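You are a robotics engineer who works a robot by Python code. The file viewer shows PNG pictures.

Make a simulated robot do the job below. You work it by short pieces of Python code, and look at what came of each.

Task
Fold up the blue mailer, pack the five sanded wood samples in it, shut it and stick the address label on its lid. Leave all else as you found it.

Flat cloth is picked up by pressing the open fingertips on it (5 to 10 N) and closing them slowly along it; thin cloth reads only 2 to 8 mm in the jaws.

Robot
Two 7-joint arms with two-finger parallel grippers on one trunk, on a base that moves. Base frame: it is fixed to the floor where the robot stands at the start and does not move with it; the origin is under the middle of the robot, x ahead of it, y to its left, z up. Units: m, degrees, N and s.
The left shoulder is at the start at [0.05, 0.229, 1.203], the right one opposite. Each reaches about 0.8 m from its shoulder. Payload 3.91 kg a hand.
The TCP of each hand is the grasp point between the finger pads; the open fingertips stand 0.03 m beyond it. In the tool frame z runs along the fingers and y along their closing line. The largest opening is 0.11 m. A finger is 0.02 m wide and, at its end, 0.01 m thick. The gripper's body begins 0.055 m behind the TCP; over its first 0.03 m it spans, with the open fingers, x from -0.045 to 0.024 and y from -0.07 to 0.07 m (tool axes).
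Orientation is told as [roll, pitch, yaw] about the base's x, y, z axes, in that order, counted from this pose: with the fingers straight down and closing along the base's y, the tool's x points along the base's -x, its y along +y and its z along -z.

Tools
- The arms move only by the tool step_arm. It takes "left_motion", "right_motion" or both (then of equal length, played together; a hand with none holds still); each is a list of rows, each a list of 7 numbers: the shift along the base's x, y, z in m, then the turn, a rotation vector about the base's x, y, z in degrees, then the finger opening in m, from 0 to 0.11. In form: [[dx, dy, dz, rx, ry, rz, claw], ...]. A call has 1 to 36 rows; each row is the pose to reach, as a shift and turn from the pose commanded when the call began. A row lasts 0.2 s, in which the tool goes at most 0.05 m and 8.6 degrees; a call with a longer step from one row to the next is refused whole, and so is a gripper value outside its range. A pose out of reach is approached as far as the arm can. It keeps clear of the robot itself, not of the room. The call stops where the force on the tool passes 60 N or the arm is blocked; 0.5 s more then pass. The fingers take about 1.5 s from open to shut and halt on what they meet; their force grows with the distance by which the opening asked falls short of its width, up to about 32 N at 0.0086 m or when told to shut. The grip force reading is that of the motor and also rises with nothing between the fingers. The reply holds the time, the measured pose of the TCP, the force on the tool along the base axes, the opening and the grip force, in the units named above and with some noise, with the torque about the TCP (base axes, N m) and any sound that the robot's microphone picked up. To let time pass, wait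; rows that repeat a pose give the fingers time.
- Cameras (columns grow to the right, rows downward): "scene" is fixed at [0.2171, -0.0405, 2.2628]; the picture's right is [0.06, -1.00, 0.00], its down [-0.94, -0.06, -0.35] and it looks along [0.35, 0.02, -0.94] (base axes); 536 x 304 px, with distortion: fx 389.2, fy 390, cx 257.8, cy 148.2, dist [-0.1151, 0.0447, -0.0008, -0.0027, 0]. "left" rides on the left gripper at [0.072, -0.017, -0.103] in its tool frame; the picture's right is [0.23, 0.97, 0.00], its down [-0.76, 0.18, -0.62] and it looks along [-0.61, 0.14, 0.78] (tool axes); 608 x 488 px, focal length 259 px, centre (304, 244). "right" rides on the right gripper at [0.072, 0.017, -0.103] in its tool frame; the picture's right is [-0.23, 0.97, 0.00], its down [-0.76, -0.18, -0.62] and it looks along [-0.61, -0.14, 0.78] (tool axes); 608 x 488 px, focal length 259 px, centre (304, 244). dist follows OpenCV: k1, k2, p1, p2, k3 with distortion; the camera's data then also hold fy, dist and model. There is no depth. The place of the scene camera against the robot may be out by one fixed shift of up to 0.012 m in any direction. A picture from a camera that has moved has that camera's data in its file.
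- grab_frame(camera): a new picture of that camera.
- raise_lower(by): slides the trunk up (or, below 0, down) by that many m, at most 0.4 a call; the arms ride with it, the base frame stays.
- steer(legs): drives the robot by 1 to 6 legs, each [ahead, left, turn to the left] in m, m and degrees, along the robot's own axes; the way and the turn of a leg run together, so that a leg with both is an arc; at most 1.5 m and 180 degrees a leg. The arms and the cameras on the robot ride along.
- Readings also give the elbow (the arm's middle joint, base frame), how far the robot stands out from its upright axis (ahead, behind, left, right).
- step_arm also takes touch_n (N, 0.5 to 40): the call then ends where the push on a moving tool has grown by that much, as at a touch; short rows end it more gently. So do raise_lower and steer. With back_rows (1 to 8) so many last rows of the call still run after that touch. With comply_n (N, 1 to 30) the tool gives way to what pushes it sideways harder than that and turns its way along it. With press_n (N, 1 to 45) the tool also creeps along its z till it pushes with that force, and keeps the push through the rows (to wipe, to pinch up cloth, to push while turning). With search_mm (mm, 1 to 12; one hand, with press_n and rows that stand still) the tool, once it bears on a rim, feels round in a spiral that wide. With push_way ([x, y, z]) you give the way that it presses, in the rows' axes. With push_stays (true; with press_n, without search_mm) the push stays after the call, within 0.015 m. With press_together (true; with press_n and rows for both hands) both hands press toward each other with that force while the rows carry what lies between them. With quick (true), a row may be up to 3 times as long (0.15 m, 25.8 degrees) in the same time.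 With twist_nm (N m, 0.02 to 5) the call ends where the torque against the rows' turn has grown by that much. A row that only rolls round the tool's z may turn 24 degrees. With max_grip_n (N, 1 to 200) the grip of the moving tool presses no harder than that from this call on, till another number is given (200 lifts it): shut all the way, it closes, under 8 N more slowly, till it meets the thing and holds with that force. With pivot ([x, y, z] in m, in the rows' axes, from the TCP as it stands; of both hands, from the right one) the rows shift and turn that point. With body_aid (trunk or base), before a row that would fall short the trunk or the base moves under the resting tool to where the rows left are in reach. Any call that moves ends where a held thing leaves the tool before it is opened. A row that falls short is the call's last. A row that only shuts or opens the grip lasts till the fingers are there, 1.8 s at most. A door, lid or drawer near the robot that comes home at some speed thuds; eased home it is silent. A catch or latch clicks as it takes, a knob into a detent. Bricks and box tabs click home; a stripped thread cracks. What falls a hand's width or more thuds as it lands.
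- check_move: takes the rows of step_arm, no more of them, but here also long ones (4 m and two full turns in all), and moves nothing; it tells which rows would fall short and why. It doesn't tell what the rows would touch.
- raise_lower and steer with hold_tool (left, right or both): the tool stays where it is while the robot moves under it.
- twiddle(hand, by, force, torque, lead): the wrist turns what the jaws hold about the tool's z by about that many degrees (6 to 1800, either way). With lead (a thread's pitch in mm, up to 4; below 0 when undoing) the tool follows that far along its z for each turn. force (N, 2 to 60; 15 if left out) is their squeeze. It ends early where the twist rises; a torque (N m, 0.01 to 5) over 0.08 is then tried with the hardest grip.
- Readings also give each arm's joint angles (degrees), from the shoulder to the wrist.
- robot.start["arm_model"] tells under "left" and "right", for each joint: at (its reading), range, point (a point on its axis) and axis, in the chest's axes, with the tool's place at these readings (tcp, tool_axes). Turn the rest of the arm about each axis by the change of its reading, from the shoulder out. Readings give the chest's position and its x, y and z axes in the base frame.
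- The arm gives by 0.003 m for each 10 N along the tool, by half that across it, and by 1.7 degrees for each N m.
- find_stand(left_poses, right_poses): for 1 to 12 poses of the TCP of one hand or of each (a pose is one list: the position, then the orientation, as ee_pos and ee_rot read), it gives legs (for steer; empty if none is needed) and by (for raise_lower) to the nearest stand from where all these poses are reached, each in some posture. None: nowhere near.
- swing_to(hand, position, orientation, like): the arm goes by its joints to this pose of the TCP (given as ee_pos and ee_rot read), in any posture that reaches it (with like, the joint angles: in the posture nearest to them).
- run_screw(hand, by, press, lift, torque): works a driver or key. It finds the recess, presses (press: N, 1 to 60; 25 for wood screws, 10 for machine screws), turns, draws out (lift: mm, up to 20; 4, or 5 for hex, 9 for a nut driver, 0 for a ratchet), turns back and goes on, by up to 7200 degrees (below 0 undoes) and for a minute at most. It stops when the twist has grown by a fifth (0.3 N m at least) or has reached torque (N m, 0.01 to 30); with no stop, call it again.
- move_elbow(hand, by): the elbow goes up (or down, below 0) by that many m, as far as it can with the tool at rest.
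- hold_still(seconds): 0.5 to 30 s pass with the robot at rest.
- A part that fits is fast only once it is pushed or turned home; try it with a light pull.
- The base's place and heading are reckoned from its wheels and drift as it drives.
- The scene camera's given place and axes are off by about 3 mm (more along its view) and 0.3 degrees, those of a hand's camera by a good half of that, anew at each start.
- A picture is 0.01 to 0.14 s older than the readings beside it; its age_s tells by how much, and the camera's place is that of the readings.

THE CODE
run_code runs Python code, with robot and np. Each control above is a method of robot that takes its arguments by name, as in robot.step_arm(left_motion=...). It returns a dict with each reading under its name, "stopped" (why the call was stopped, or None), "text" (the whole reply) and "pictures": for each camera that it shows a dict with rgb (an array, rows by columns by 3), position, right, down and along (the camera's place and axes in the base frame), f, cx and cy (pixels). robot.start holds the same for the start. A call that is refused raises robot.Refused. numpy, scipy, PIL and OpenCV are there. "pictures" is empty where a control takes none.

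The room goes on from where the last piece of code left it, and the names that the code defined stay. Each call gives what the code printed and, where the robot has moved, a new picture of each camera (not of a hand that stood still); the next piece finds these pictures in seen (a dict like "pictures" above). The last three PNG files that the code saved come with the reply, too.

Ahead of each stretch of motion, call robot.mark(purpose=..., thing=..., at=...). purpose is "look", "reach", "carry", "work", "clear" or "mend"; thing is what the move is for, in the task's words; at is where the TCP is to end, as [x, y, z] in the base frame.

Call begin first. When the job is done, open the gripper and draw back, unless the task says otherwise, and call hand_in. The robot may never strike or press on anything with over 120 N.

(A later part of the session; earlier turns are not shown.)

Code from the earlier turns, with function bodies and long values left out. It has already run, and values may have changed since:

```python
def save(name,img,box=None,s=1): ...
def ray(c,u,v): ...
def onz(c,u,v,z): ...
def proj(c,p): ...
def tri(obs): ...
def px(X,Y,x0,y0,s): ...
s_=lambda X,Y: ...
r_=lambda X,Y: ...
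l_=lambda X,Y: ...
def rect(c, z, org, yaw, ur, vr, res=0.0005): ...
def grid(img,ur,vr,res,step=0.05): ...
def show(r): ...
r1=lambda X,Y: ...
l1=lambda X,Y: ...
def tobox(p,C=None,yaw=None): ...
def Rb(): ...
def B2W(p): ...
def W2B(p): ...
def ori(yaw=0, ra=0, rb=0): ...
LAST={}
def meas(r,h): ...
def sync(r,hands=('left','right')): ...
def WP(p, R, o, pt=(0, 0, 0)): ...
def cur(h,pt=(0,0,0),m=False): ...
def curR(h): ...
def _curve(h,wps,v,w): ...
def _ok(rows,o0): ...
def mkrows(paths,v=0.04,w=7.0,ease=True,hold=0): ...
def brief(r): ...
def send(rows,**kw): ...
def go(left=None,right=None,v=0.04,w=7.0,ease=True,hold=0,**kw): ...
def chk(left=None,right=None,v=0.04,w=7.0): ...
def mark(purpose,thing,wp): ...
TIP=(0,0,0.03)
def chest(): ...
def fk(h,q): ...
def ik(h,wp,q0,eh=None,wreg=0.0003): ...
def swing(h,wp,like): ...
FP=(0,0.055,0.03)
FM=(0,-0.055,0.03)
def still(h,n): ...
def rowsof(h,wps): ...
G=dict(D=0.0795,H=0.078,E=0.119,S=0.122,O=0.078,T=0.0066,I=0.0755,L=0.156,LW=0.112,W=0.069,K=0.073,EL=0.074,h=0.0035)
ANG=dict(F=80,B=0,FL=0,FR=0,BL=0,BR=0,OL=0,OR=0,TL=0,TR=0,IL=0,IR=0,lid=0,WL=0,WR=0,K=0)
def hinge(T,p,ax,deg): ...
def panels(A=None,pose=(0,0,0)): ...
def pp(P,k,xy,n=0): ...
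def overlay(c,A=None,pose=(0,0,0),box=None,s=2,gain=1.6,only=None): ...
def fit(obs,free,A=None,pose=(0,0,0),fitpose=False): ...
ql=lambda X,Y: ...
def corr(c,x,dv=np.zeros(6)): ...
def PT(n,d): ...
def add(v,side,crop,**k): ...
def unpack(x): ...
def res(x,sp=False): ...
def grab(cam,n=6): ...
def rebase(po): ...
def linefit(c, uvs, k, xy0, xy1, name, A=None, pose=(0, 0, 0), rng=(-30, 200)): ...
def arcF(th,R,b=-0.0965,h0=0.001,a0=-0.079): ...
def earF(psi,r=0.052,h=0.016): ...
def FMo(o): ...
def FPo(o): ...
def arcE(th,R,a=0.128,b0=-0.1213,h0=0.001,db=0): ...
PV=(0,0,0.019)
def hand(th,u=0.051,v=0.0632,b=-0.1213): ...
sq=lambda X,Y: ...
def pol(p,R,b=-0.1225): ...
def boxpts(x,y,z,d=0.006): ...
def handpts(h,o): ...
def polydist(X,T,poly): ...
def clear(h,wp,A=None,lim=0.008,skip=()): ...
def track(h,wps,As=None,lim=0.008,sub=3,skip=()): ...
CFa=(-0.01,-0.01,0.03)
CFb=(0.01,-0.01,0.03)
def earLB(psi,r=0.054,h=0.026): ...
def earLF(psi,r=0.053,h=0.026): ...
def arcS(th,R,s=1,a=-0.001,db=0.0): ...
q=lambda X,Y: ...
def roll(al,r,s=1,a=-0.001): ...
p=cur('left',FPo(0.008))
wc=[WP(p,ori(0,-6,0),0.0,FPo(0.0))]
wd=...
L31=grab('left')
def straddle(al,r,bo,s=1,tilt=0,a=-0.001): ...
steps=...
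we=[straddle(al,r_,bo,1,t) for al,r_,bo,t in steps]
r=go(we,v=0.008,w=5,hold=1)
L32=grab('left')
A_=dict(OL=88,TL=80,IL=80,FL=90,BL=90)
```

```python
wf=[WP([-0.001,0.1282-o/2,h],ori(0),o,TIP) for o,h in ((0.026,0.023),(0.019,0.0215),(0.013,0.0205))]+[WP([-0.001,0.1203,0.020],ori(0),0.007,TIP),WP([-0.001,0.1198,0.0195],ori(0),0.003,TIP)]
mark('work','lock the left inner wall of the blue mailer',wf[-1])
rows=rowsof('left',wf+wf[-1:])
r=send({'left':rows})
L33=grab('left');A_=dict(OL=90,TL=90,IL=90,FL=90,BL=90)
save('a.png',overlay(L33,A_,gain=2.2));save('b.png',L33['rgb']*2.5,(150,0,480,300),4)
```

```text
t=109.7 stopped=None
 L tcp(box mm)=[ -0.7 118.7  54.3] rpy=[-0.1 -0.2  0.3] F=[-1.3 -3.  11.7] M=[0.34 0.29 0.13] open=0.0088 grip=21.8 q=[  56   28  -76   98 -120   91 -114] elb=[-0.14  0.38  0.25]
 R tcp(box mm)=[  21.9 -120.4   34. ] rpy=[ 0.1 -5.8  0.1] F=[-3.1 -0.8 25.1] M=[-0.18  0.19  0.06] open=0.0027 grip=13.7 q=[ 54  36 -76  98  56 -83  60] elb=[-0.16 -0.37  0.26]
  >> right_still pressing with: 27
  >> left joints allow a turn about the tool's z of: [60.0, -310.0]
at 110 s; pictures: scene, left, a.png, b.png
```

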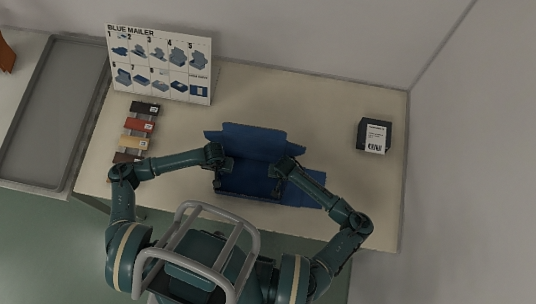

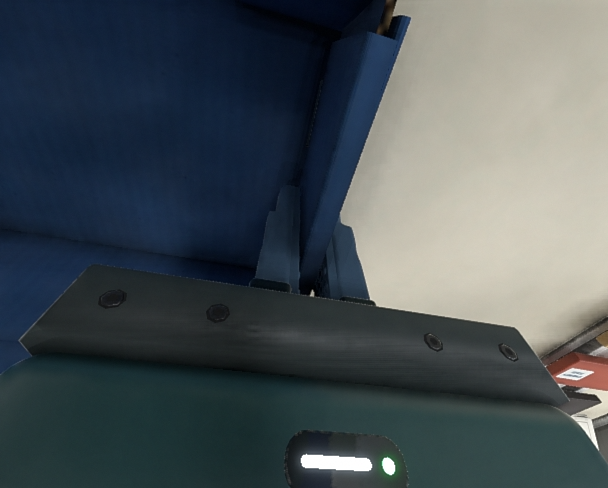

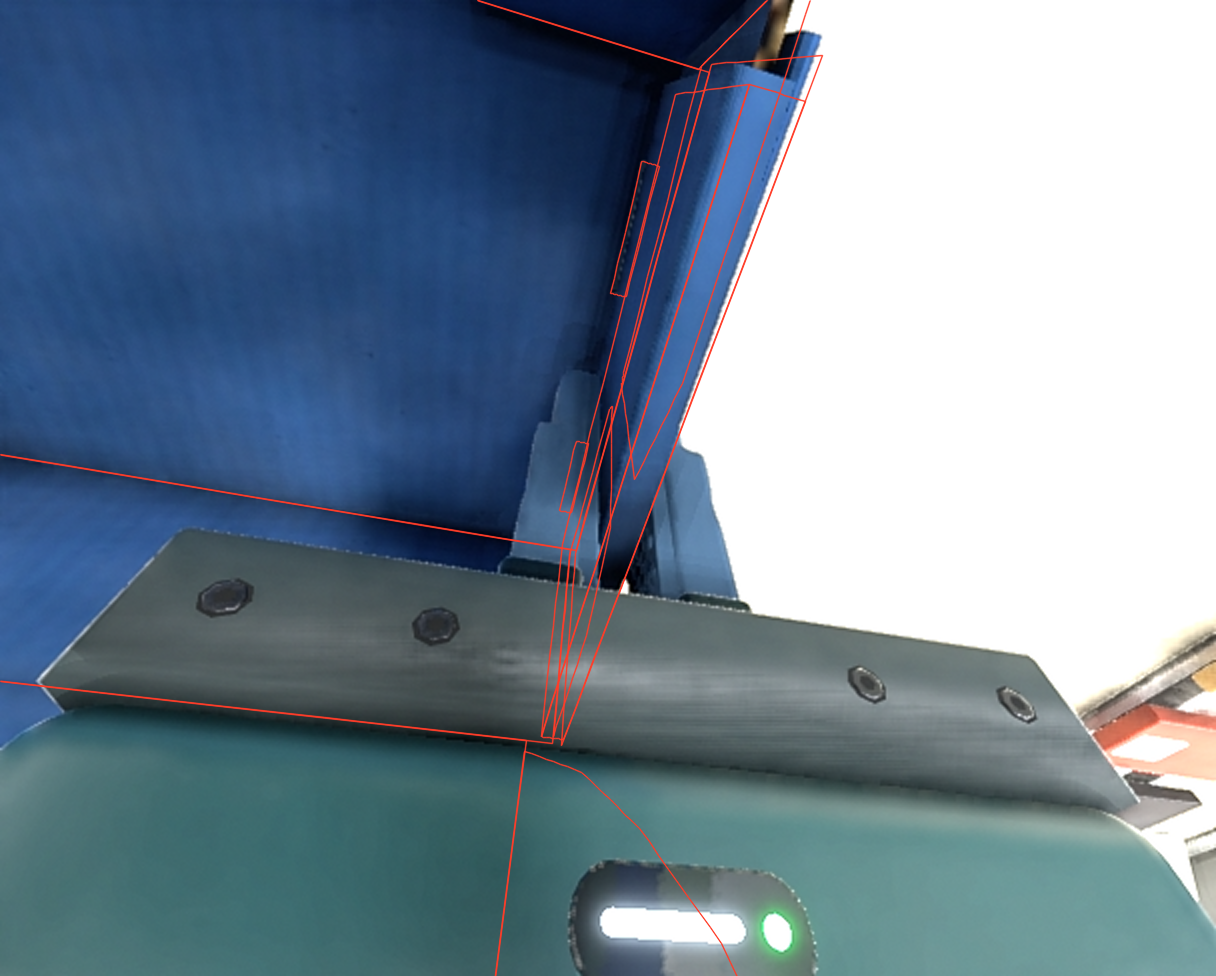

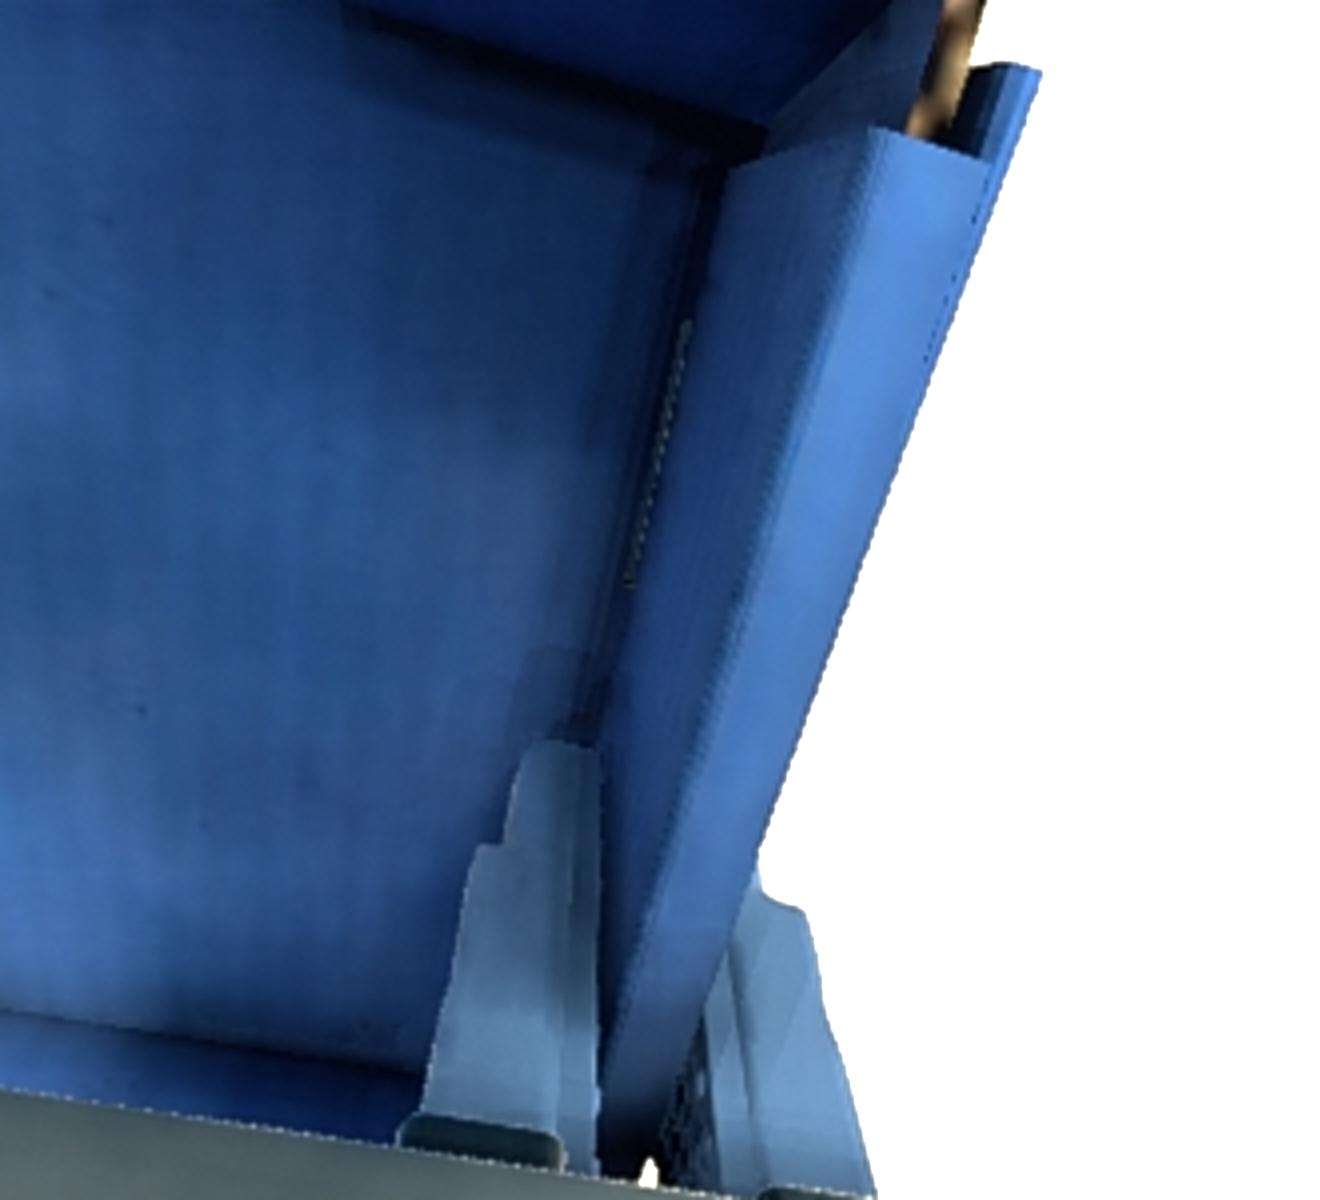

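```python
p=cur('left',TIP)
w=WP(p+[0,-0.001,0],ori(0,0.5),0.004,TIP)
r=send({'left':rowsof('left',[w]*7)},press_n=33)
L34=grab('left');save('b.png',L34['rgb']*2.5,(150,0,480,300),4)
```

```text
t=111.4 stopped=None
 L tcp(box mm)=[  1.6 118.4  45.9] rpy=[ 0.4 -0.9  0.5] F=[-1.9  4.6 25.9] M=[-0.02 -0.04  0.21] open=0.0096 grip=19.8 q=[  56   28  -77   97 -121   90 -114] elb=[-0.14  0.38  0.25]
 R tcp(box mm)=[  22.  -120.3   34. ] rpy=[ 0.1 -5.8  0.1] F=[-2.3 -1.5 26.5] M=[-0.16  0.22  0.07] open=0.0027 grip=13.8 q=[ 54  36 -76  98  56 -83  59] elb=[-0.17 -0.37  0.25]
  >> left_mean force: [-3.58, 4.24, 26.56]
  >> right_mean force: [-2.06, -1.05, 26.23]
  >> right_still pressing with: 27
  >> left joints allow a turn about the tool's z of: [60.0, -310.0]
  >> heard: click, click
at 111 s; pictures: scene, left, b.png
```

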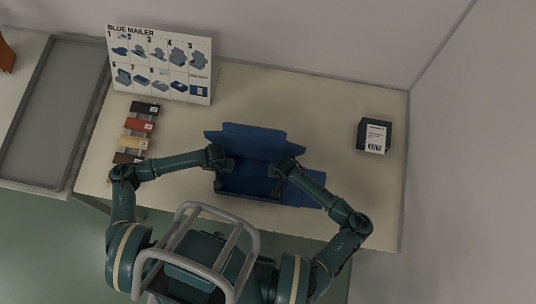

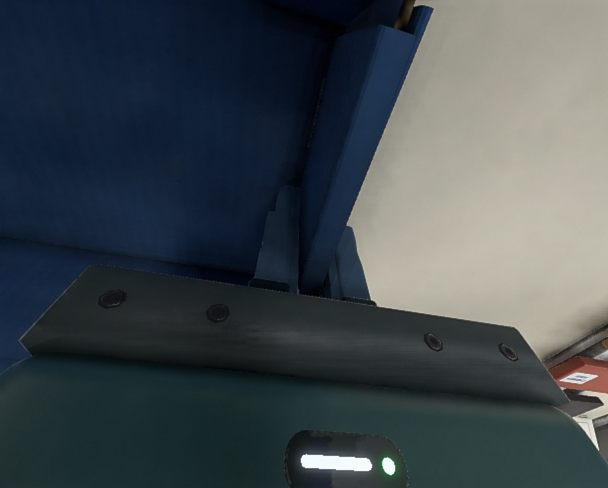

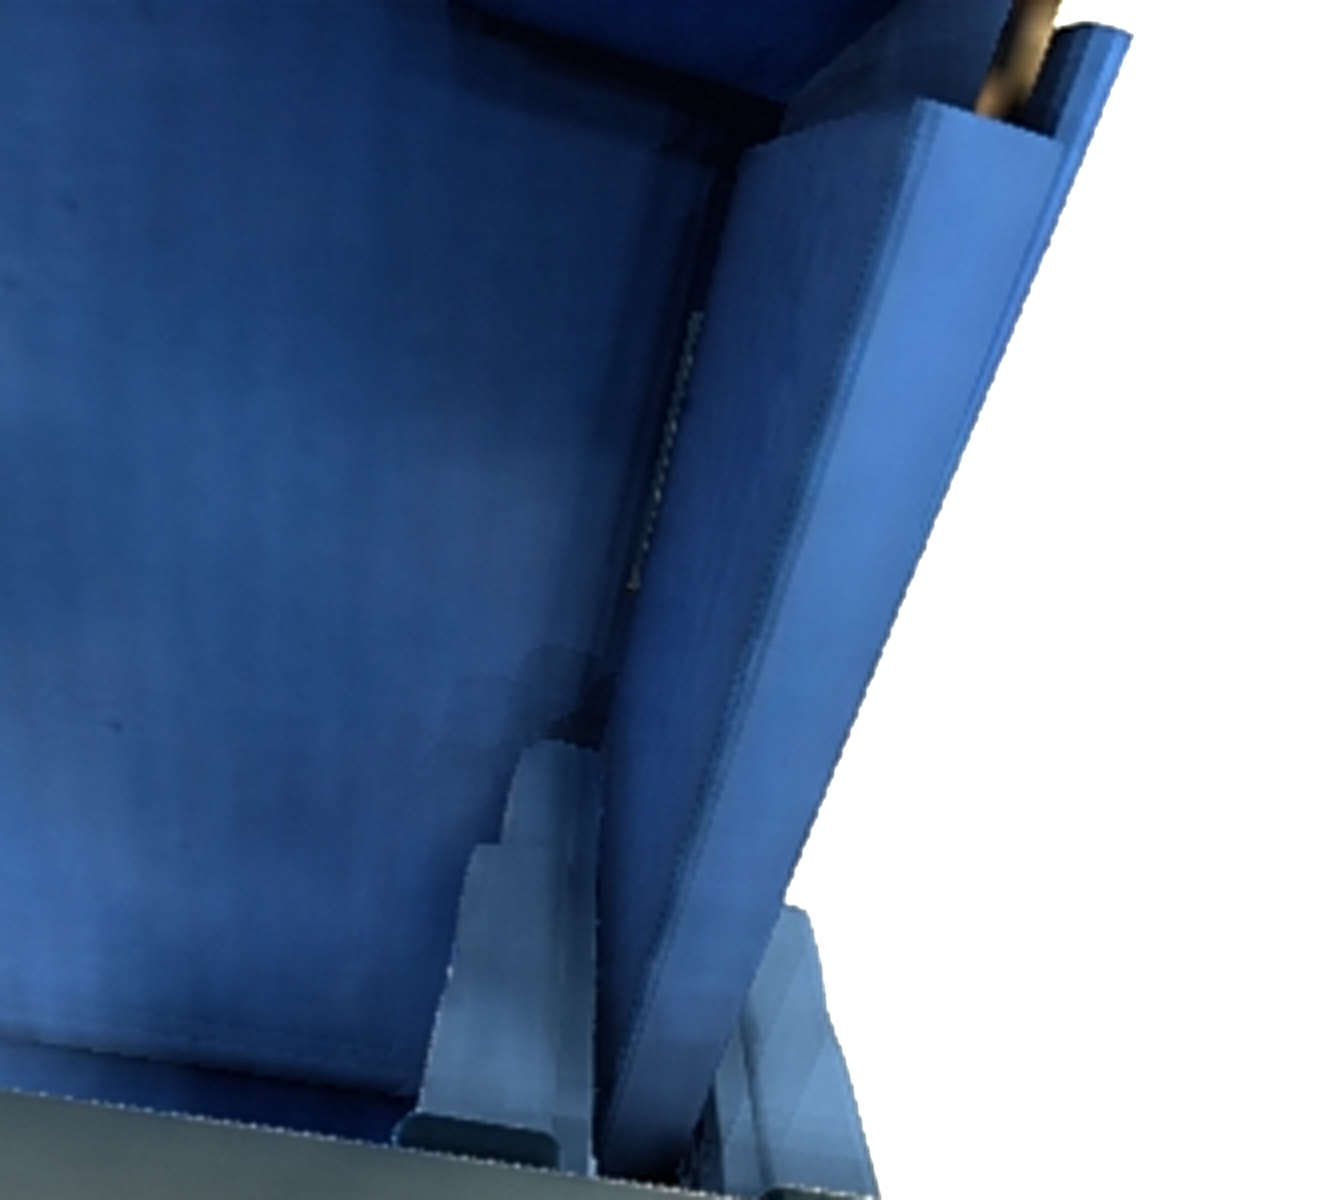

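```python
ANG.update(OL=90,TL=90,IL=90,FL=90,BL=90)
sync(LAST['r'],['right']);p=cur('right',FMo(0.0027))
ws=[WP(p+[0,0,0.010],ori(0,0,-7),0.012,FMo(0.012)),WP(p+[0,0,0.028],ori(0,0,-9),0.035,FMo(0.035))]
mark('clear','right back ear of the blue mailer',ws[-1])
r=go(None,ws,v=0.01,hold=1)
sync(r,['right']);print(cur('right',FMo(0.035)))
R35=grab('right');S35=grab('scene');L35=grab('left')
save('a.png',overlay(R35,dict(B=84)));save('c.png',overlay(S35,dict(B=84),box=(160,105,340,240),s=7))
```

```text
t=112.7 stopped=None
 L tcp(box mm)=[  0.7 117.6  45.5] rpy=[ 0.4 -0.7  0.3] F=[-4.6  4.  24.1] M=[-0.04 -0.1   0.17] open=0.0091 grip=18.6 q=[  55   28  -77   97 -121   90 -114] elb=[-0.14  0.38  0.25]
 R tcp(box mm)=[  16.6 -105.8   48.7] rpy=[ 0.1 -8.6 -0.2] F=[ 0.6 -0.6 -0.2] M=[ 0.02 -0.03  0.03] open=0.0354 grip=0.1 q=[ 55  35 -76 102  53 -84  64] elb=[-0.16 -0.37  0.25]
  >> right joints allow a turn about the tool's z of: [150.0, -250.0]
[ 0.021  -0.1232  0.019 ]
at 113 s; pictures: scene, right, a.png, c.png
```

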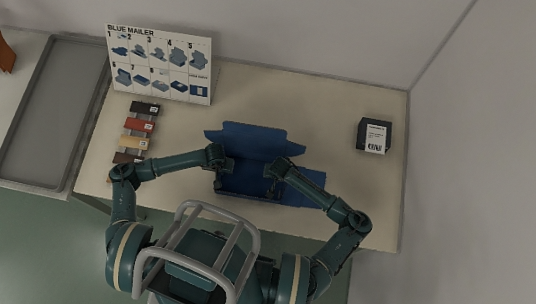

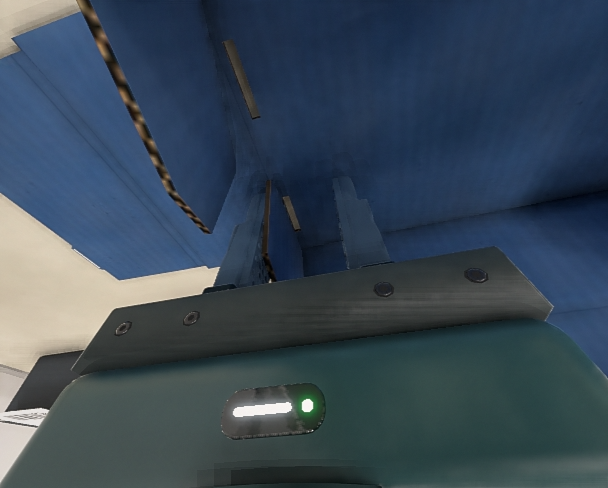

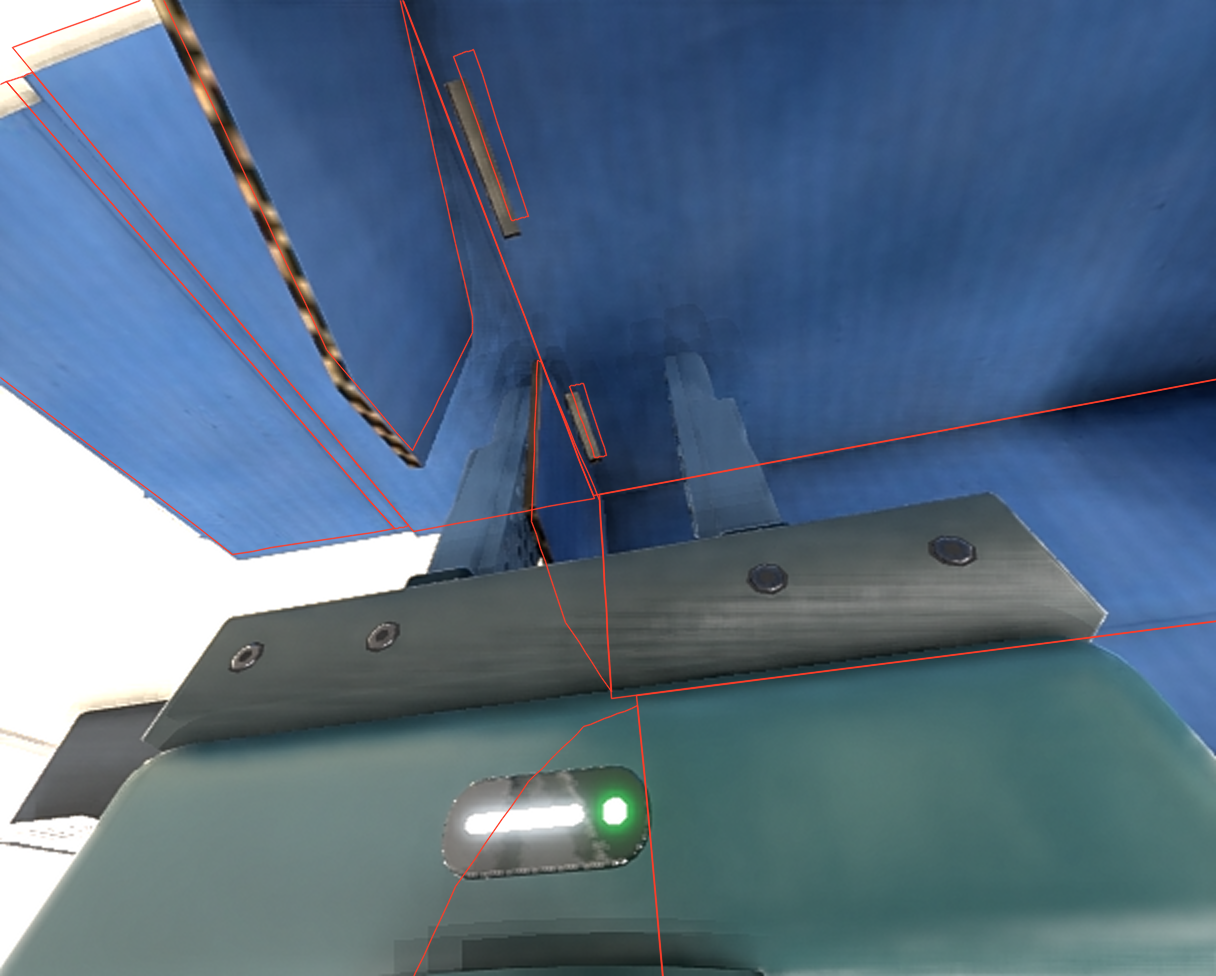

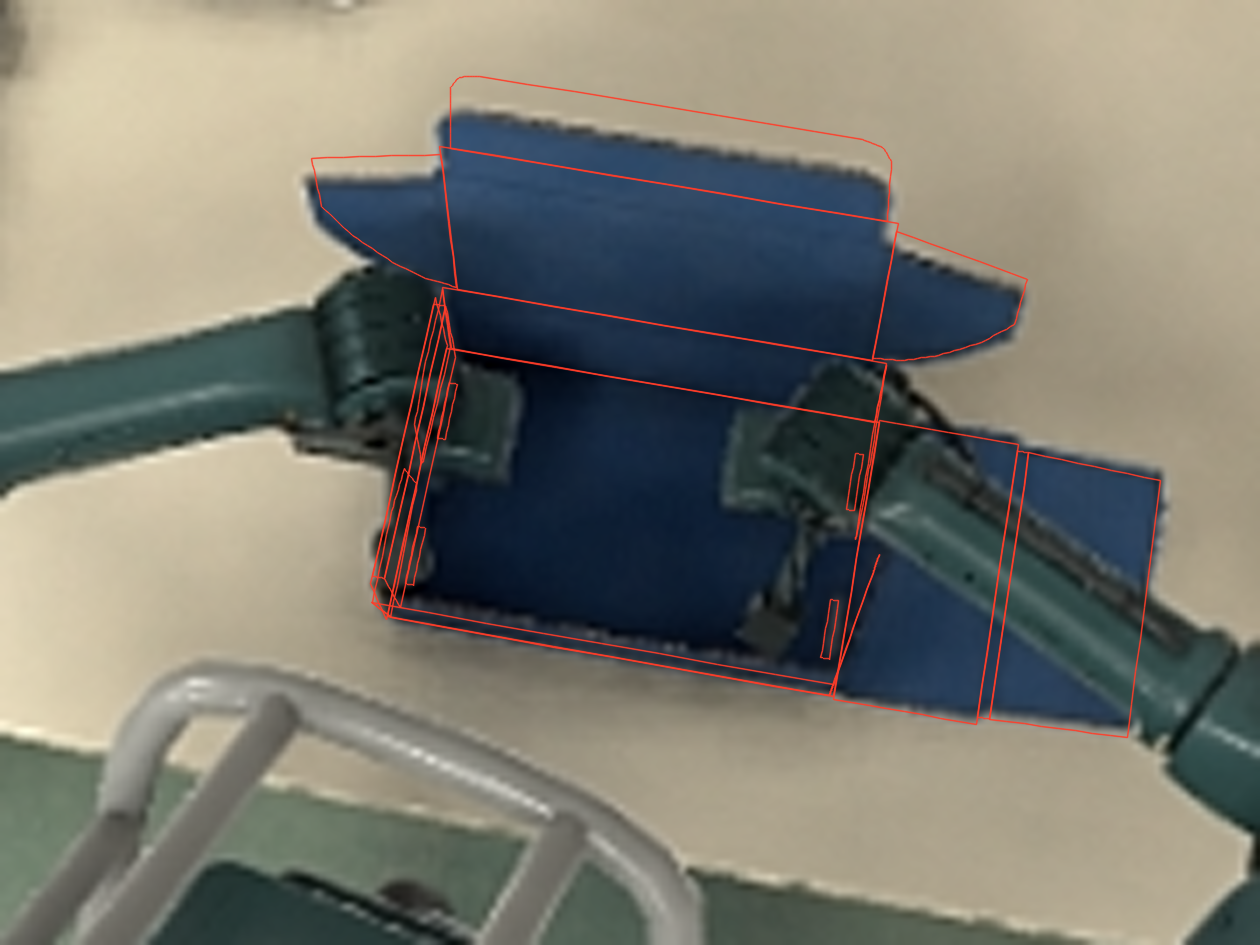

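```python
q=lambda X,Y:(R35,)+px(X,Y,0,0,2)
B,po=fit([('base',(-.058,-.1171),q(455,81)),('base',(-.0256,-.1171),q(512,236)),('base',(.058,-.1171),q(597,461)),('base',(-.0803,-.2025),q(25,77)),('base',(.0731,-.2843),q(238,559)),
  ('base',(-.0731,-.2843),(S35,)+px(1132,728,160,105,7))],[],fitpose=True)
rebase(np.array(po)*0.8);ANG.update(B=87.5,F=88)
def earRB(psi,r=0.05,h=0.02):
    t=np.radians(psi);return np.array([0.0795-r*np.sin(t),-0.1213-r*np.cos(t),h])
def CR(o): return (-0.01,-o/2,0.03)
st=((105,.048,.04,-12),(125,.05,.045,-16),(147,.05,.048,-20),(168,.05,.048,-23))
wg=[WP(earRB(p,r_),ori(0,0,l),o,CR(o)) for p,r_,o,l in st];Ag=[dict(BR=s[0]) for s in st]
RS=ori(0,2.3,0)
wh=[wg[2],wg[1],WP(earRB(92,0.048,0.024),ori(0,0,-11),0.048,CR(0.048)),WP([0.02,-0.137,0.05],ori(0,0,-7),0.05,CR(0.05)),WP([0.015,-0.15,0.095],ori(0,0,-3),0.055,CR(0.055)),WP([0.008,-0.225,0.098],ori(0,2,0),0.075,FMo(0.075)),WP([0.0,-0.285,0.045],RS,0.105,FMo(0.105)),WP([0.0,-0.291,0.008],RS,0.11,FM)]
Ah=[dict(BR=147),dict(BR=125),dict(BR=92)]+[dict(BR=87)]*5
track('right',wg+wh,Ag+Ah,skip=('base',),lim=0.006,sub=3)
chk(None,wg+wh,v=0.028)
```

```text
{} [ 0.0017 -0.0015  0.6674] res [ 0.4  0.3  0.2 -0.4 -0.6  0.1 -0.4  0.   0.4  0.4  0.1  0. ]
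{'C': array([0.6268, 0.0093, 0.799 ]), 'yaw': np.float64(-6.255328441932509)}
0 [ 55  33 -77 102  49 -84  66]  0.3:f-/BR 1 | 0.7:f-/BR 1 | 1.0:f-/BR 0
1 [ 54  31 -79 103  44 -83  69]  0.3:f-/BR 0 | 0.7:f-/BR 0 | 1.0:f-/BR 0
2 [ 54  28 -80 101  39 -82  71]  0.3:f-/BR 0 | 0.7:f-/BR 0 | 1.0:f-/BR 0
3 [ 54  26 -80  99  36 -80  71]  0.3:f-/BR 0 | 0.7:f-/BR 0 | 1.0:f-/BR 0
4 [ 54  28 -80 101  39 -82  71]  0.3:f-/BR 0 | 0.7:f-/BR 0 | 1.0:f-/BR 0
5 [ 54  31 -79 103  44 -83  69]  0.3:f-/BR 0 | 0.7:f-/BR 0 | 1.0:f-/BR 0
6 [ 55  34 -77 103  50 -84  65]  0.3:f-/BR 0 | 0.7:f-/BR 0 | 1.0:f-/BR 0
7 [ 57  37 -74 106  57 -89  63]  0.3:f-/BR 4
8 [ 61  39 -71 107  66 -95  62]  
9 [ 60  48 -67 106  72 -93  52]  
10 [ 54  54 -69 103  70 -85  45]  
11 [ 51  53 -71 100  67 -80  43]  
15 rows: every row is in reach
at 113 s; pictures: scene
```

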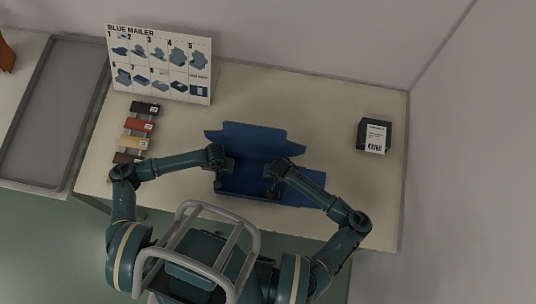

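```python
import time
print(TIP,FP,FM,FPo(0.05),FMo(0.05),PV,CFa,CFb)
```

```text
(0, 0, 0.03) (0, 0.055, 0.03) (0, -0.055, 0.03) (0, 0.025, 0.03) (0, -0.025, 0.03) (0, 0, 0.019) (-0.01, -0.01, 0.03) (0.01, -0.01, 0.03)
at 113 s; pictures: none, as the robot has not moved
```

```python
print(G)
S=grab('scene');save('s.png',S['rgb'],None,2)
Rr=grab('right');save('r.png',overlay(Rr),None,1)
```

```text
{'D': 0.079, 'H': 0.0782, 'E': 0.1213, 'S': 0.1238, 'O': 0.0787, 'T': 0.0066, 'I': 0.0752, 'L': 0.1546, 'LW': 0.1134, 'W': 0.068, 'K': 0.073, 'EL': 0.074, 'h': 0.0015}
at 113 s; pictures: s.png, r.png
```

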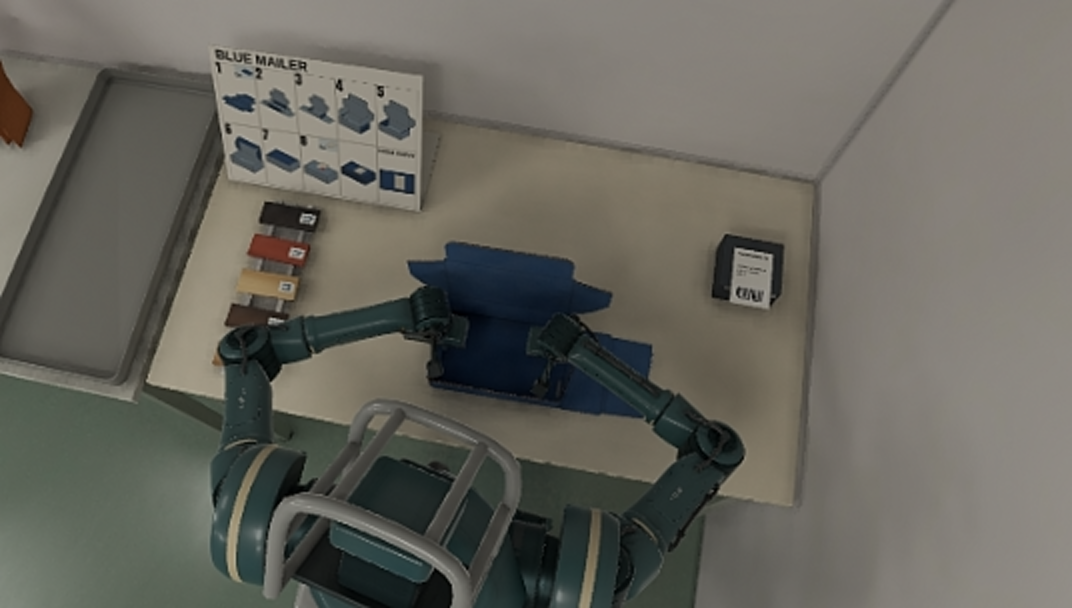

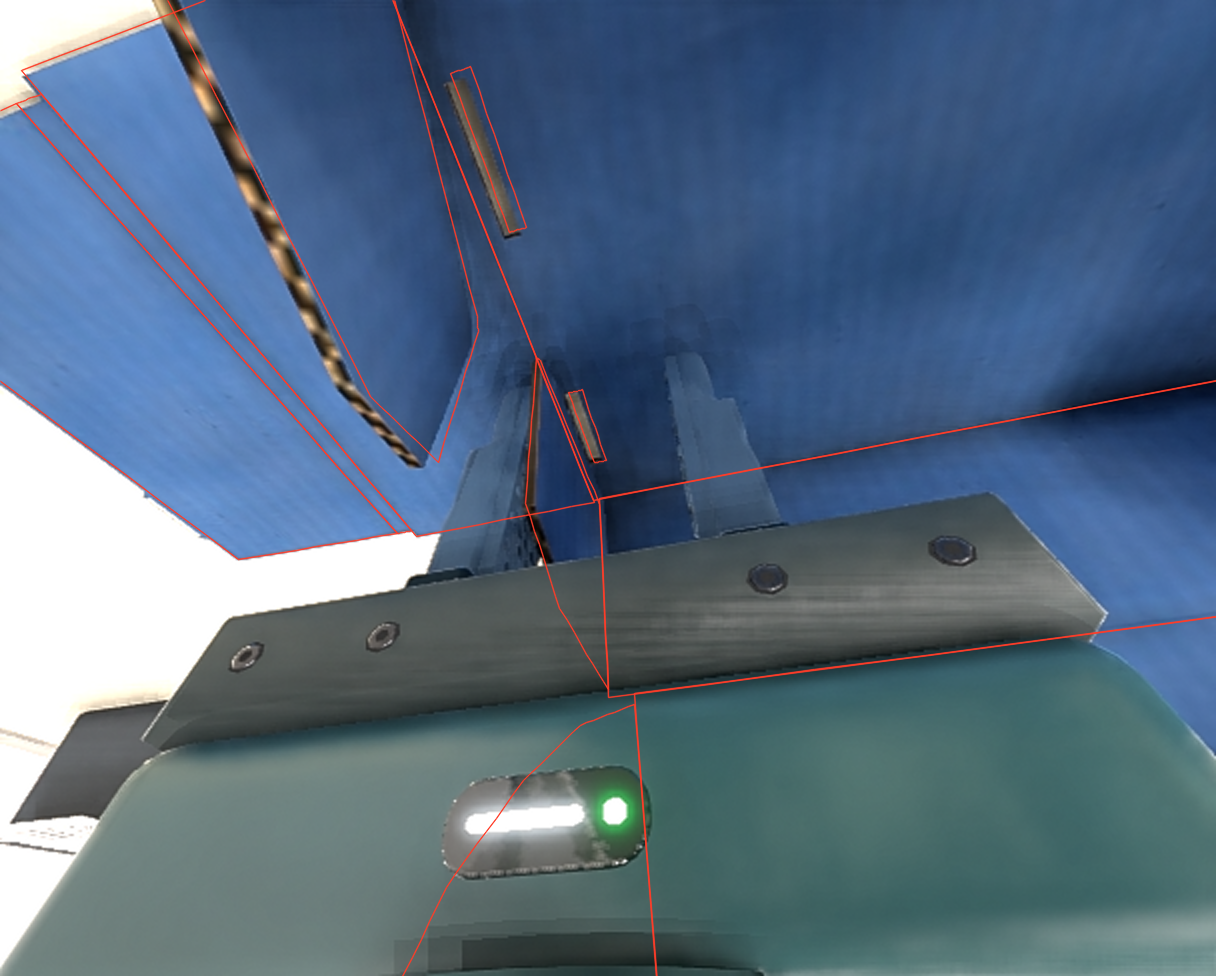

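```python
mark('work','right back ear of the blue mailer',wg[-1])
r=go(None,wg,v=0.02)
Rr=grab('right');save('r.png',overlay(Rr,{'BR':168}),None,1)
```

```text
t=114.7 stopped=None
 L tcp(box mm)=[  0.6 118.7  45.3] rpy=[ 0.4 -0.7 -0.2] F=[-4.   5.3 24.9] M=[-0.06 -0.06  0.16] open=0.0091 grip=19.0 q=[  55   28  -77   97 -121   90 -114] elb=[-0.13  0.38  0.25]
 R tcp(box mm)=[ 50.1 -48.1  42.3] rpy=[  0.  -23.3  -0.2] F=[-0.7 -0.2  0.2] M=[-0.01  0.02 -0.03] open=0.0477 grip=0.0 q=[ 54  26 -79  98  36 -80  71] elb=[-0.15 -0.32  0.24]
  >> right joints allow a turn about the tool's z of: [150.0, -280.0]
at 115 s; pictures: scene, right, r.png
```

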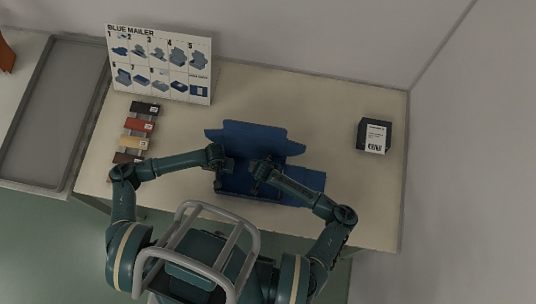

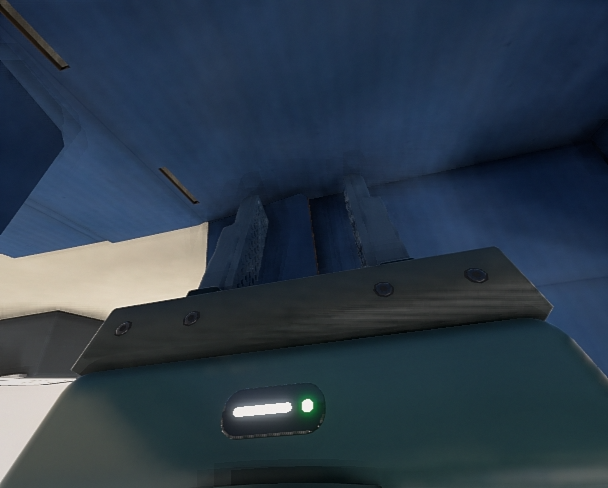

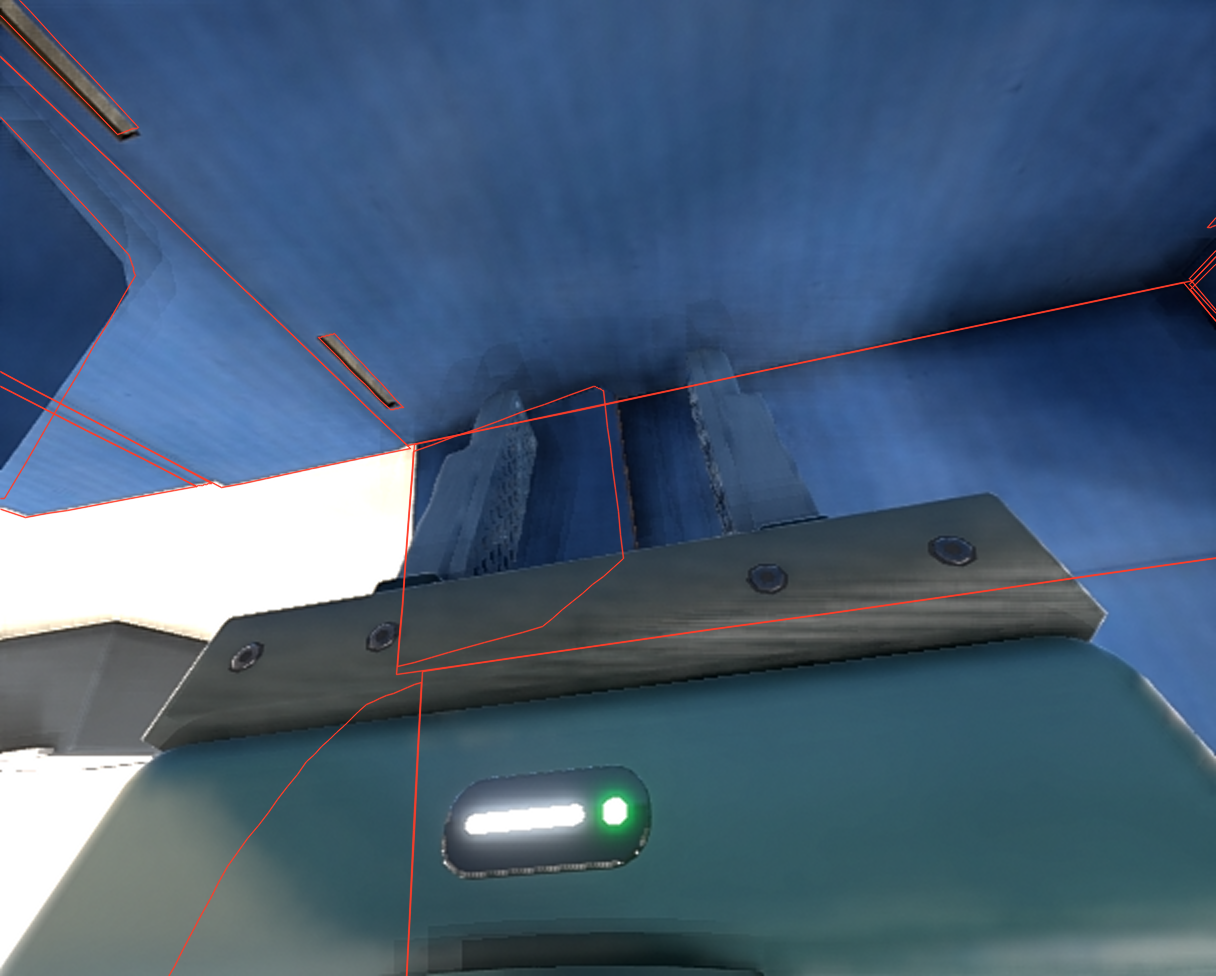

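```python
mark('reach','right side flap of the blue mailer',wh[-1])
r=go(None,wh,v=0.03)
Rr=grab('right');save('r.png',overlay(Rr,{'BR':90}),None,1)
S=grab('scene');save('s.png',overlay(S,{'BR':90},box=(190,100,350,220),s=6),None,1)
```

```text
t=117.7 stopped=None
 L tcp(box mm)=[  0.7 118.8  45. ] rpy=[ 0.4 -0.7 -0.2] F=[-3.2  4.7 24.5] M=[-0.11 -0.04  0.15] open=0.0091 grip=18.6 q=[  55   28  -77   97 -121   90 -114] elb=[-0.13  0.38  0.25]
 R tcp(box mm)=[   0.4 -238.    40.2] rpy=[ 2.1 -0.2 -0. ] F=[-0.3 -0.   0.4] M=[0.01 0.01 0.  ] open=0.1081 grip=0.0 q=[ 50  53 -70 100  66 -80  43] elb=[-0.23 -0.43  0.28]
  >> right joints allow a turn about the tool's z of: [130.0, -220.0]
at 118 s; pictures: scene, right, r.png, s.png
```

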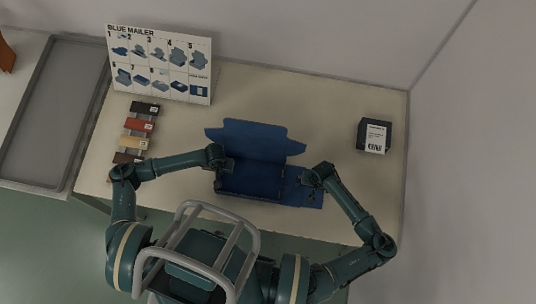

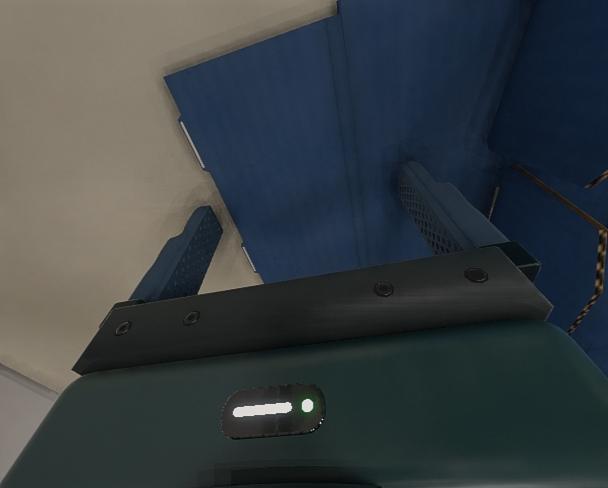

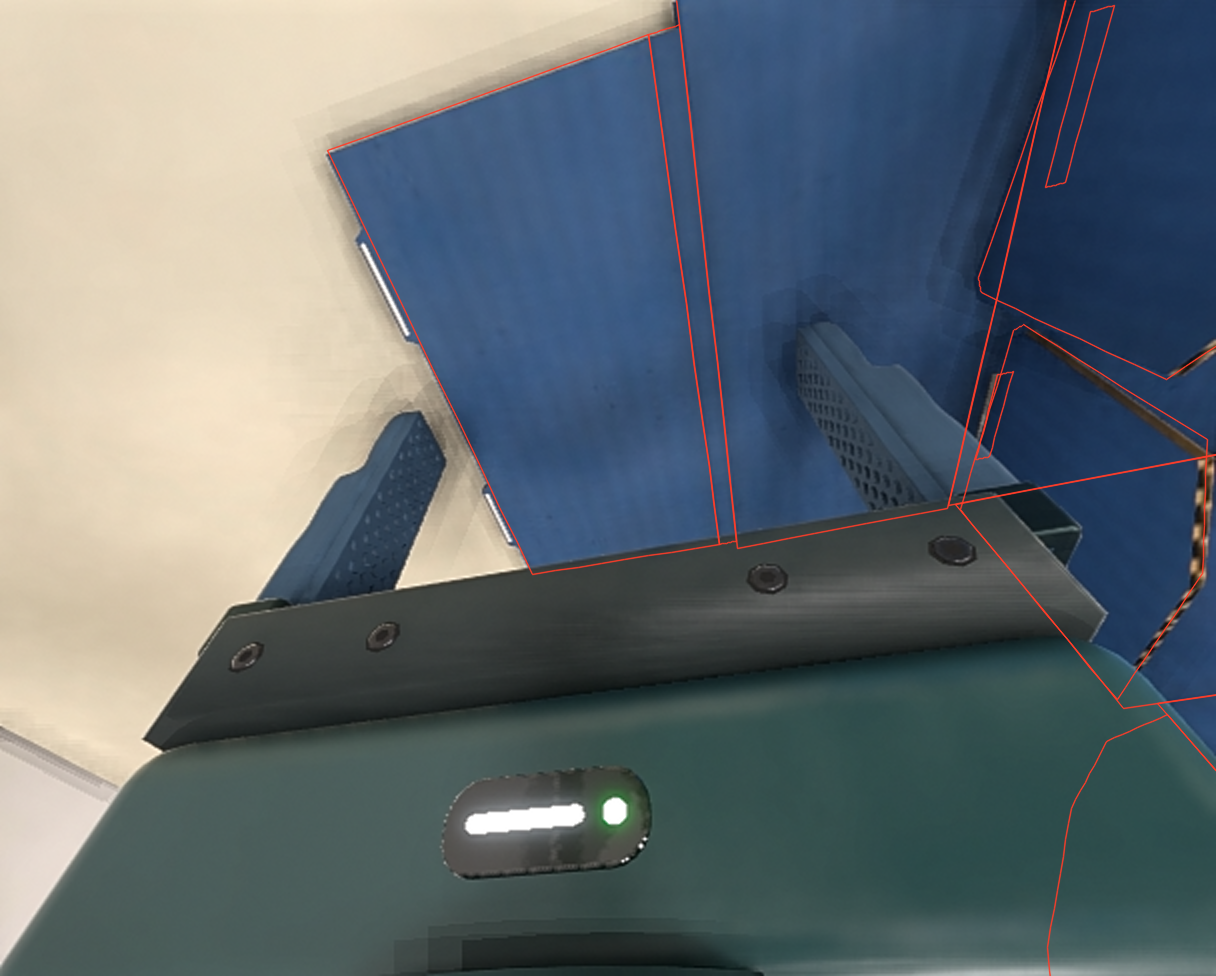

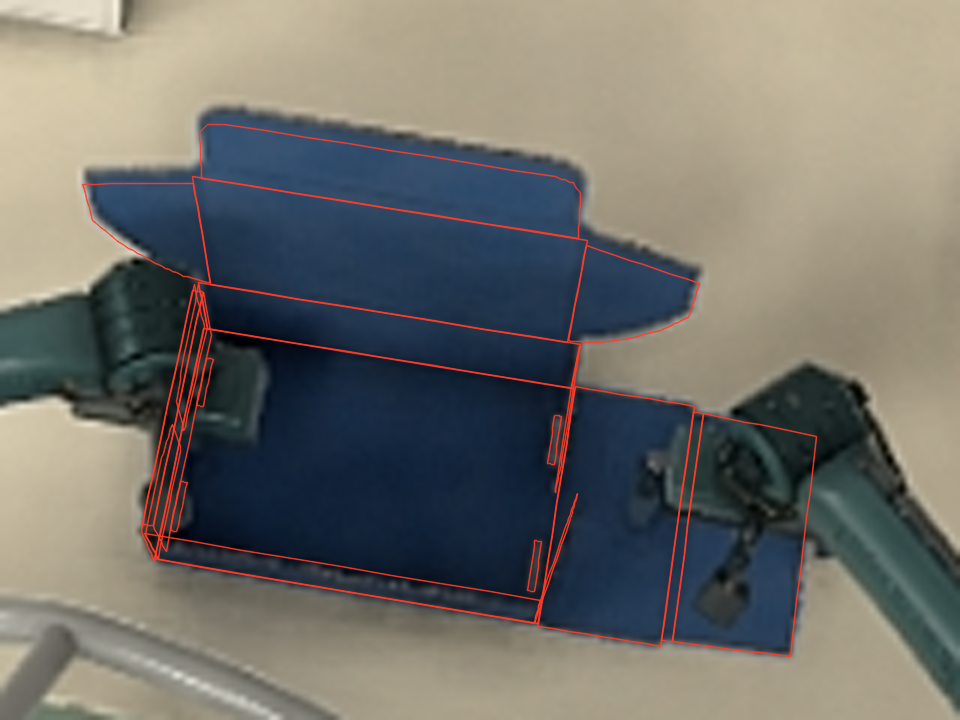

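```python
RS=ori(0,2.3,0)
w1=WP([0,-0.2885,-0.0018],RS,0.11,FM); w2=WP([0,-0.280,-0.0018],RS,0.11,FM)
mark('work','right side flap of the blue mailer',w2)
r=go(None,[w1,w2],v=0.003,ease=False,hold=1)
print(cur('right',FM,True))
Rr=grab('right');save('r.png',overlay(Rr,box=(100,100,400,320),s=4),None,1)
```

```text
t=119.3 stopped=None
 L tcp(box mm)=[  0.3 119.1  45. ] rpy=[ 0.4 -0.7 -0.2] F=[-3.6  4.8 22.8] M=[-0.08  0.03  0.17] open=0.0091 grip=19.3 q=[  55   28  -77   96 -121   90 -114] elb=[-0.13  0.38  0.25]
 R tcp(box mm)=[   2.9 -229.1   33.4] rpy=[ 1.5 -0.2 -0.1] F=[-1.5 -8.   8. ] M=[-0.11  0.07  0.09] open=0.1087 grip=1.9 q=[ 50  51 -70  99  65 -80  44] elb=[-0.22 -0.43  0.27]
  >> right joints allow a turn about the tool's z of: [130.0, -220.0]
[ 0.0028 -0.2833  0.002 ]
at 119 s; pictures: scene, right, r.png
```

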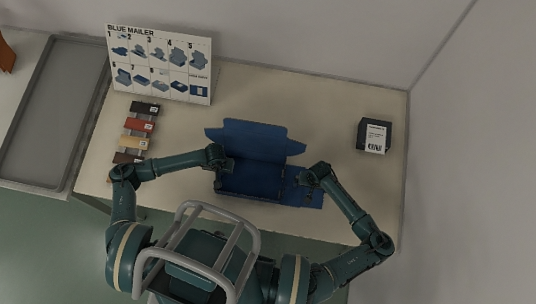

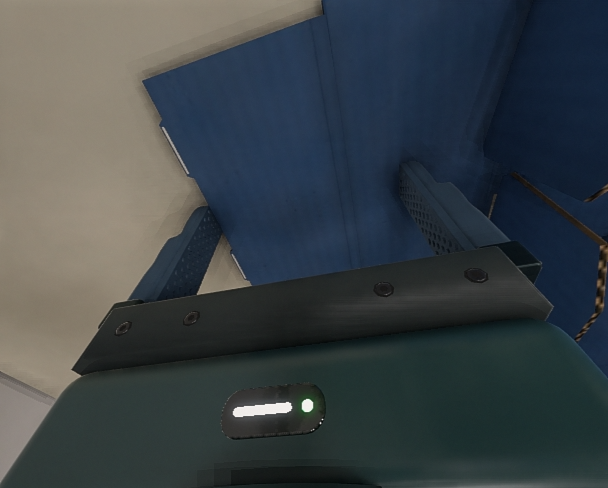

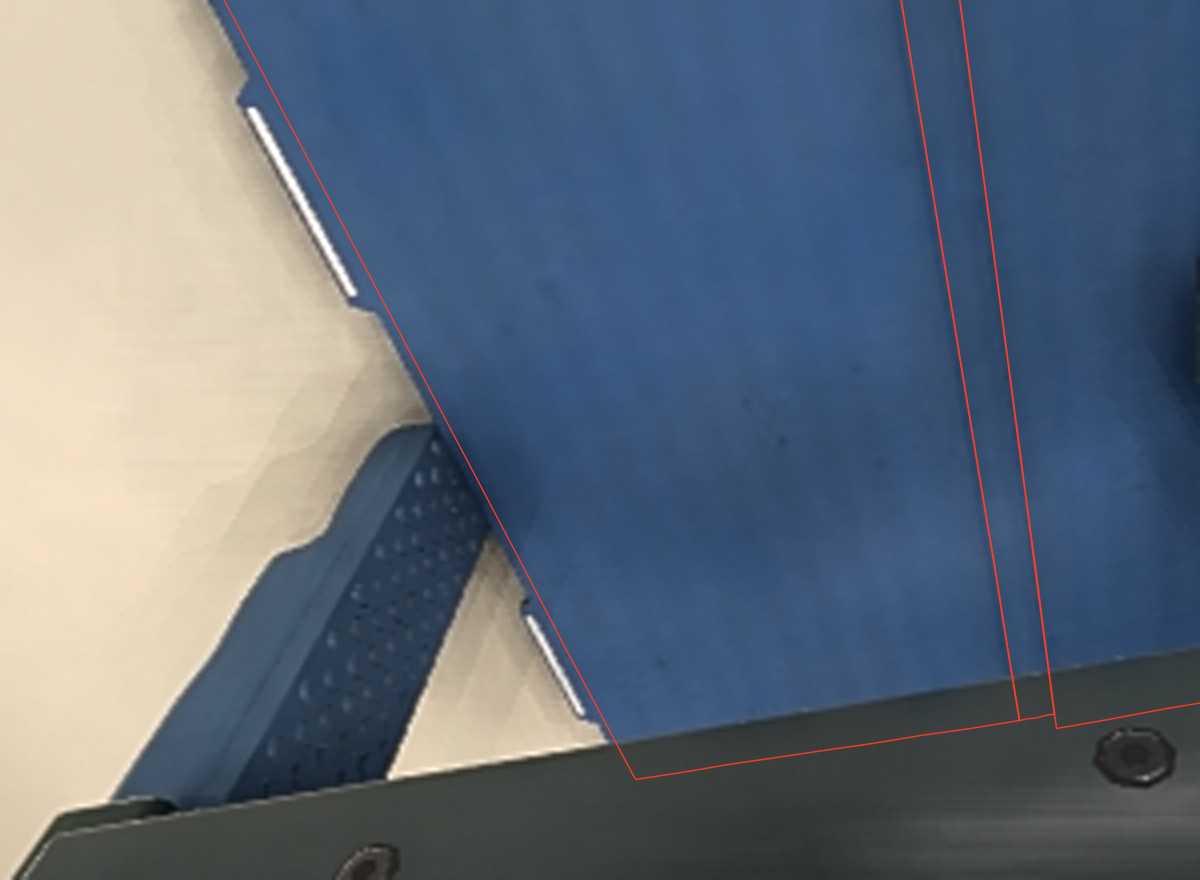

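```python
try:
    print([np.round(W2B(w[0]+w[1].apply(FP)),4) for w in ws])
except Exception as e: print(e)
SC=[(7,.002,0),(13,.007,.0003),(19,.012,.0009),(25,.017,.0018),(32,.021,.0028),(39,.025,.004),(46,.028,.005),(53,.030,.006),(57,.030,.0075),(57,.030,.009)]
wsR=[WP([0.001,-0.2808+db,h],ori(0,t,0),0.11,FM) for t,h,db in SC]
track('right',wsR,skip=('IR','TR','OR'))
print(robot.check_move(right_motion=np.round(rowsof('right',wsR),5).tolist())['text'])
```

```text
[array([ 0.0231, -0.0596,  0.0142]), array([ 0.0232, -0.0481,  0.0322])]
0 [ 49  53 -68  99  70 -77  40]  0.3:f+/table 7,f-/table -1 | 0.7:f-/table -0 | 1.0:f-/table 1
1 [ 47  56 -65  98  77 -74  36]  0.3:f-/table 2 | 0.7:f-/table 3 | 1.0:f-/table 5
2 [ 46  58 -62  98  83 -72  31]  0.3:f-/table 6 | 0.7:f-/table 7
3 [ 44  60 -60  96  90 -70  25]  
4 [ 42  61 -57  94  99 -69  18]  
5 [ 39  62 -54  90 107 -69  11]  
6 [ 37  62 -51  87 115 -70   4]  
7 [ 34  61 -48  82 123 -73  -3]  
8 [ 33  61 -47  79 126 -74  -6]  
9 [ 33  61 -47  79 126 -74  -6]  
every row is in reach
at 119 s; pictures: scene
```

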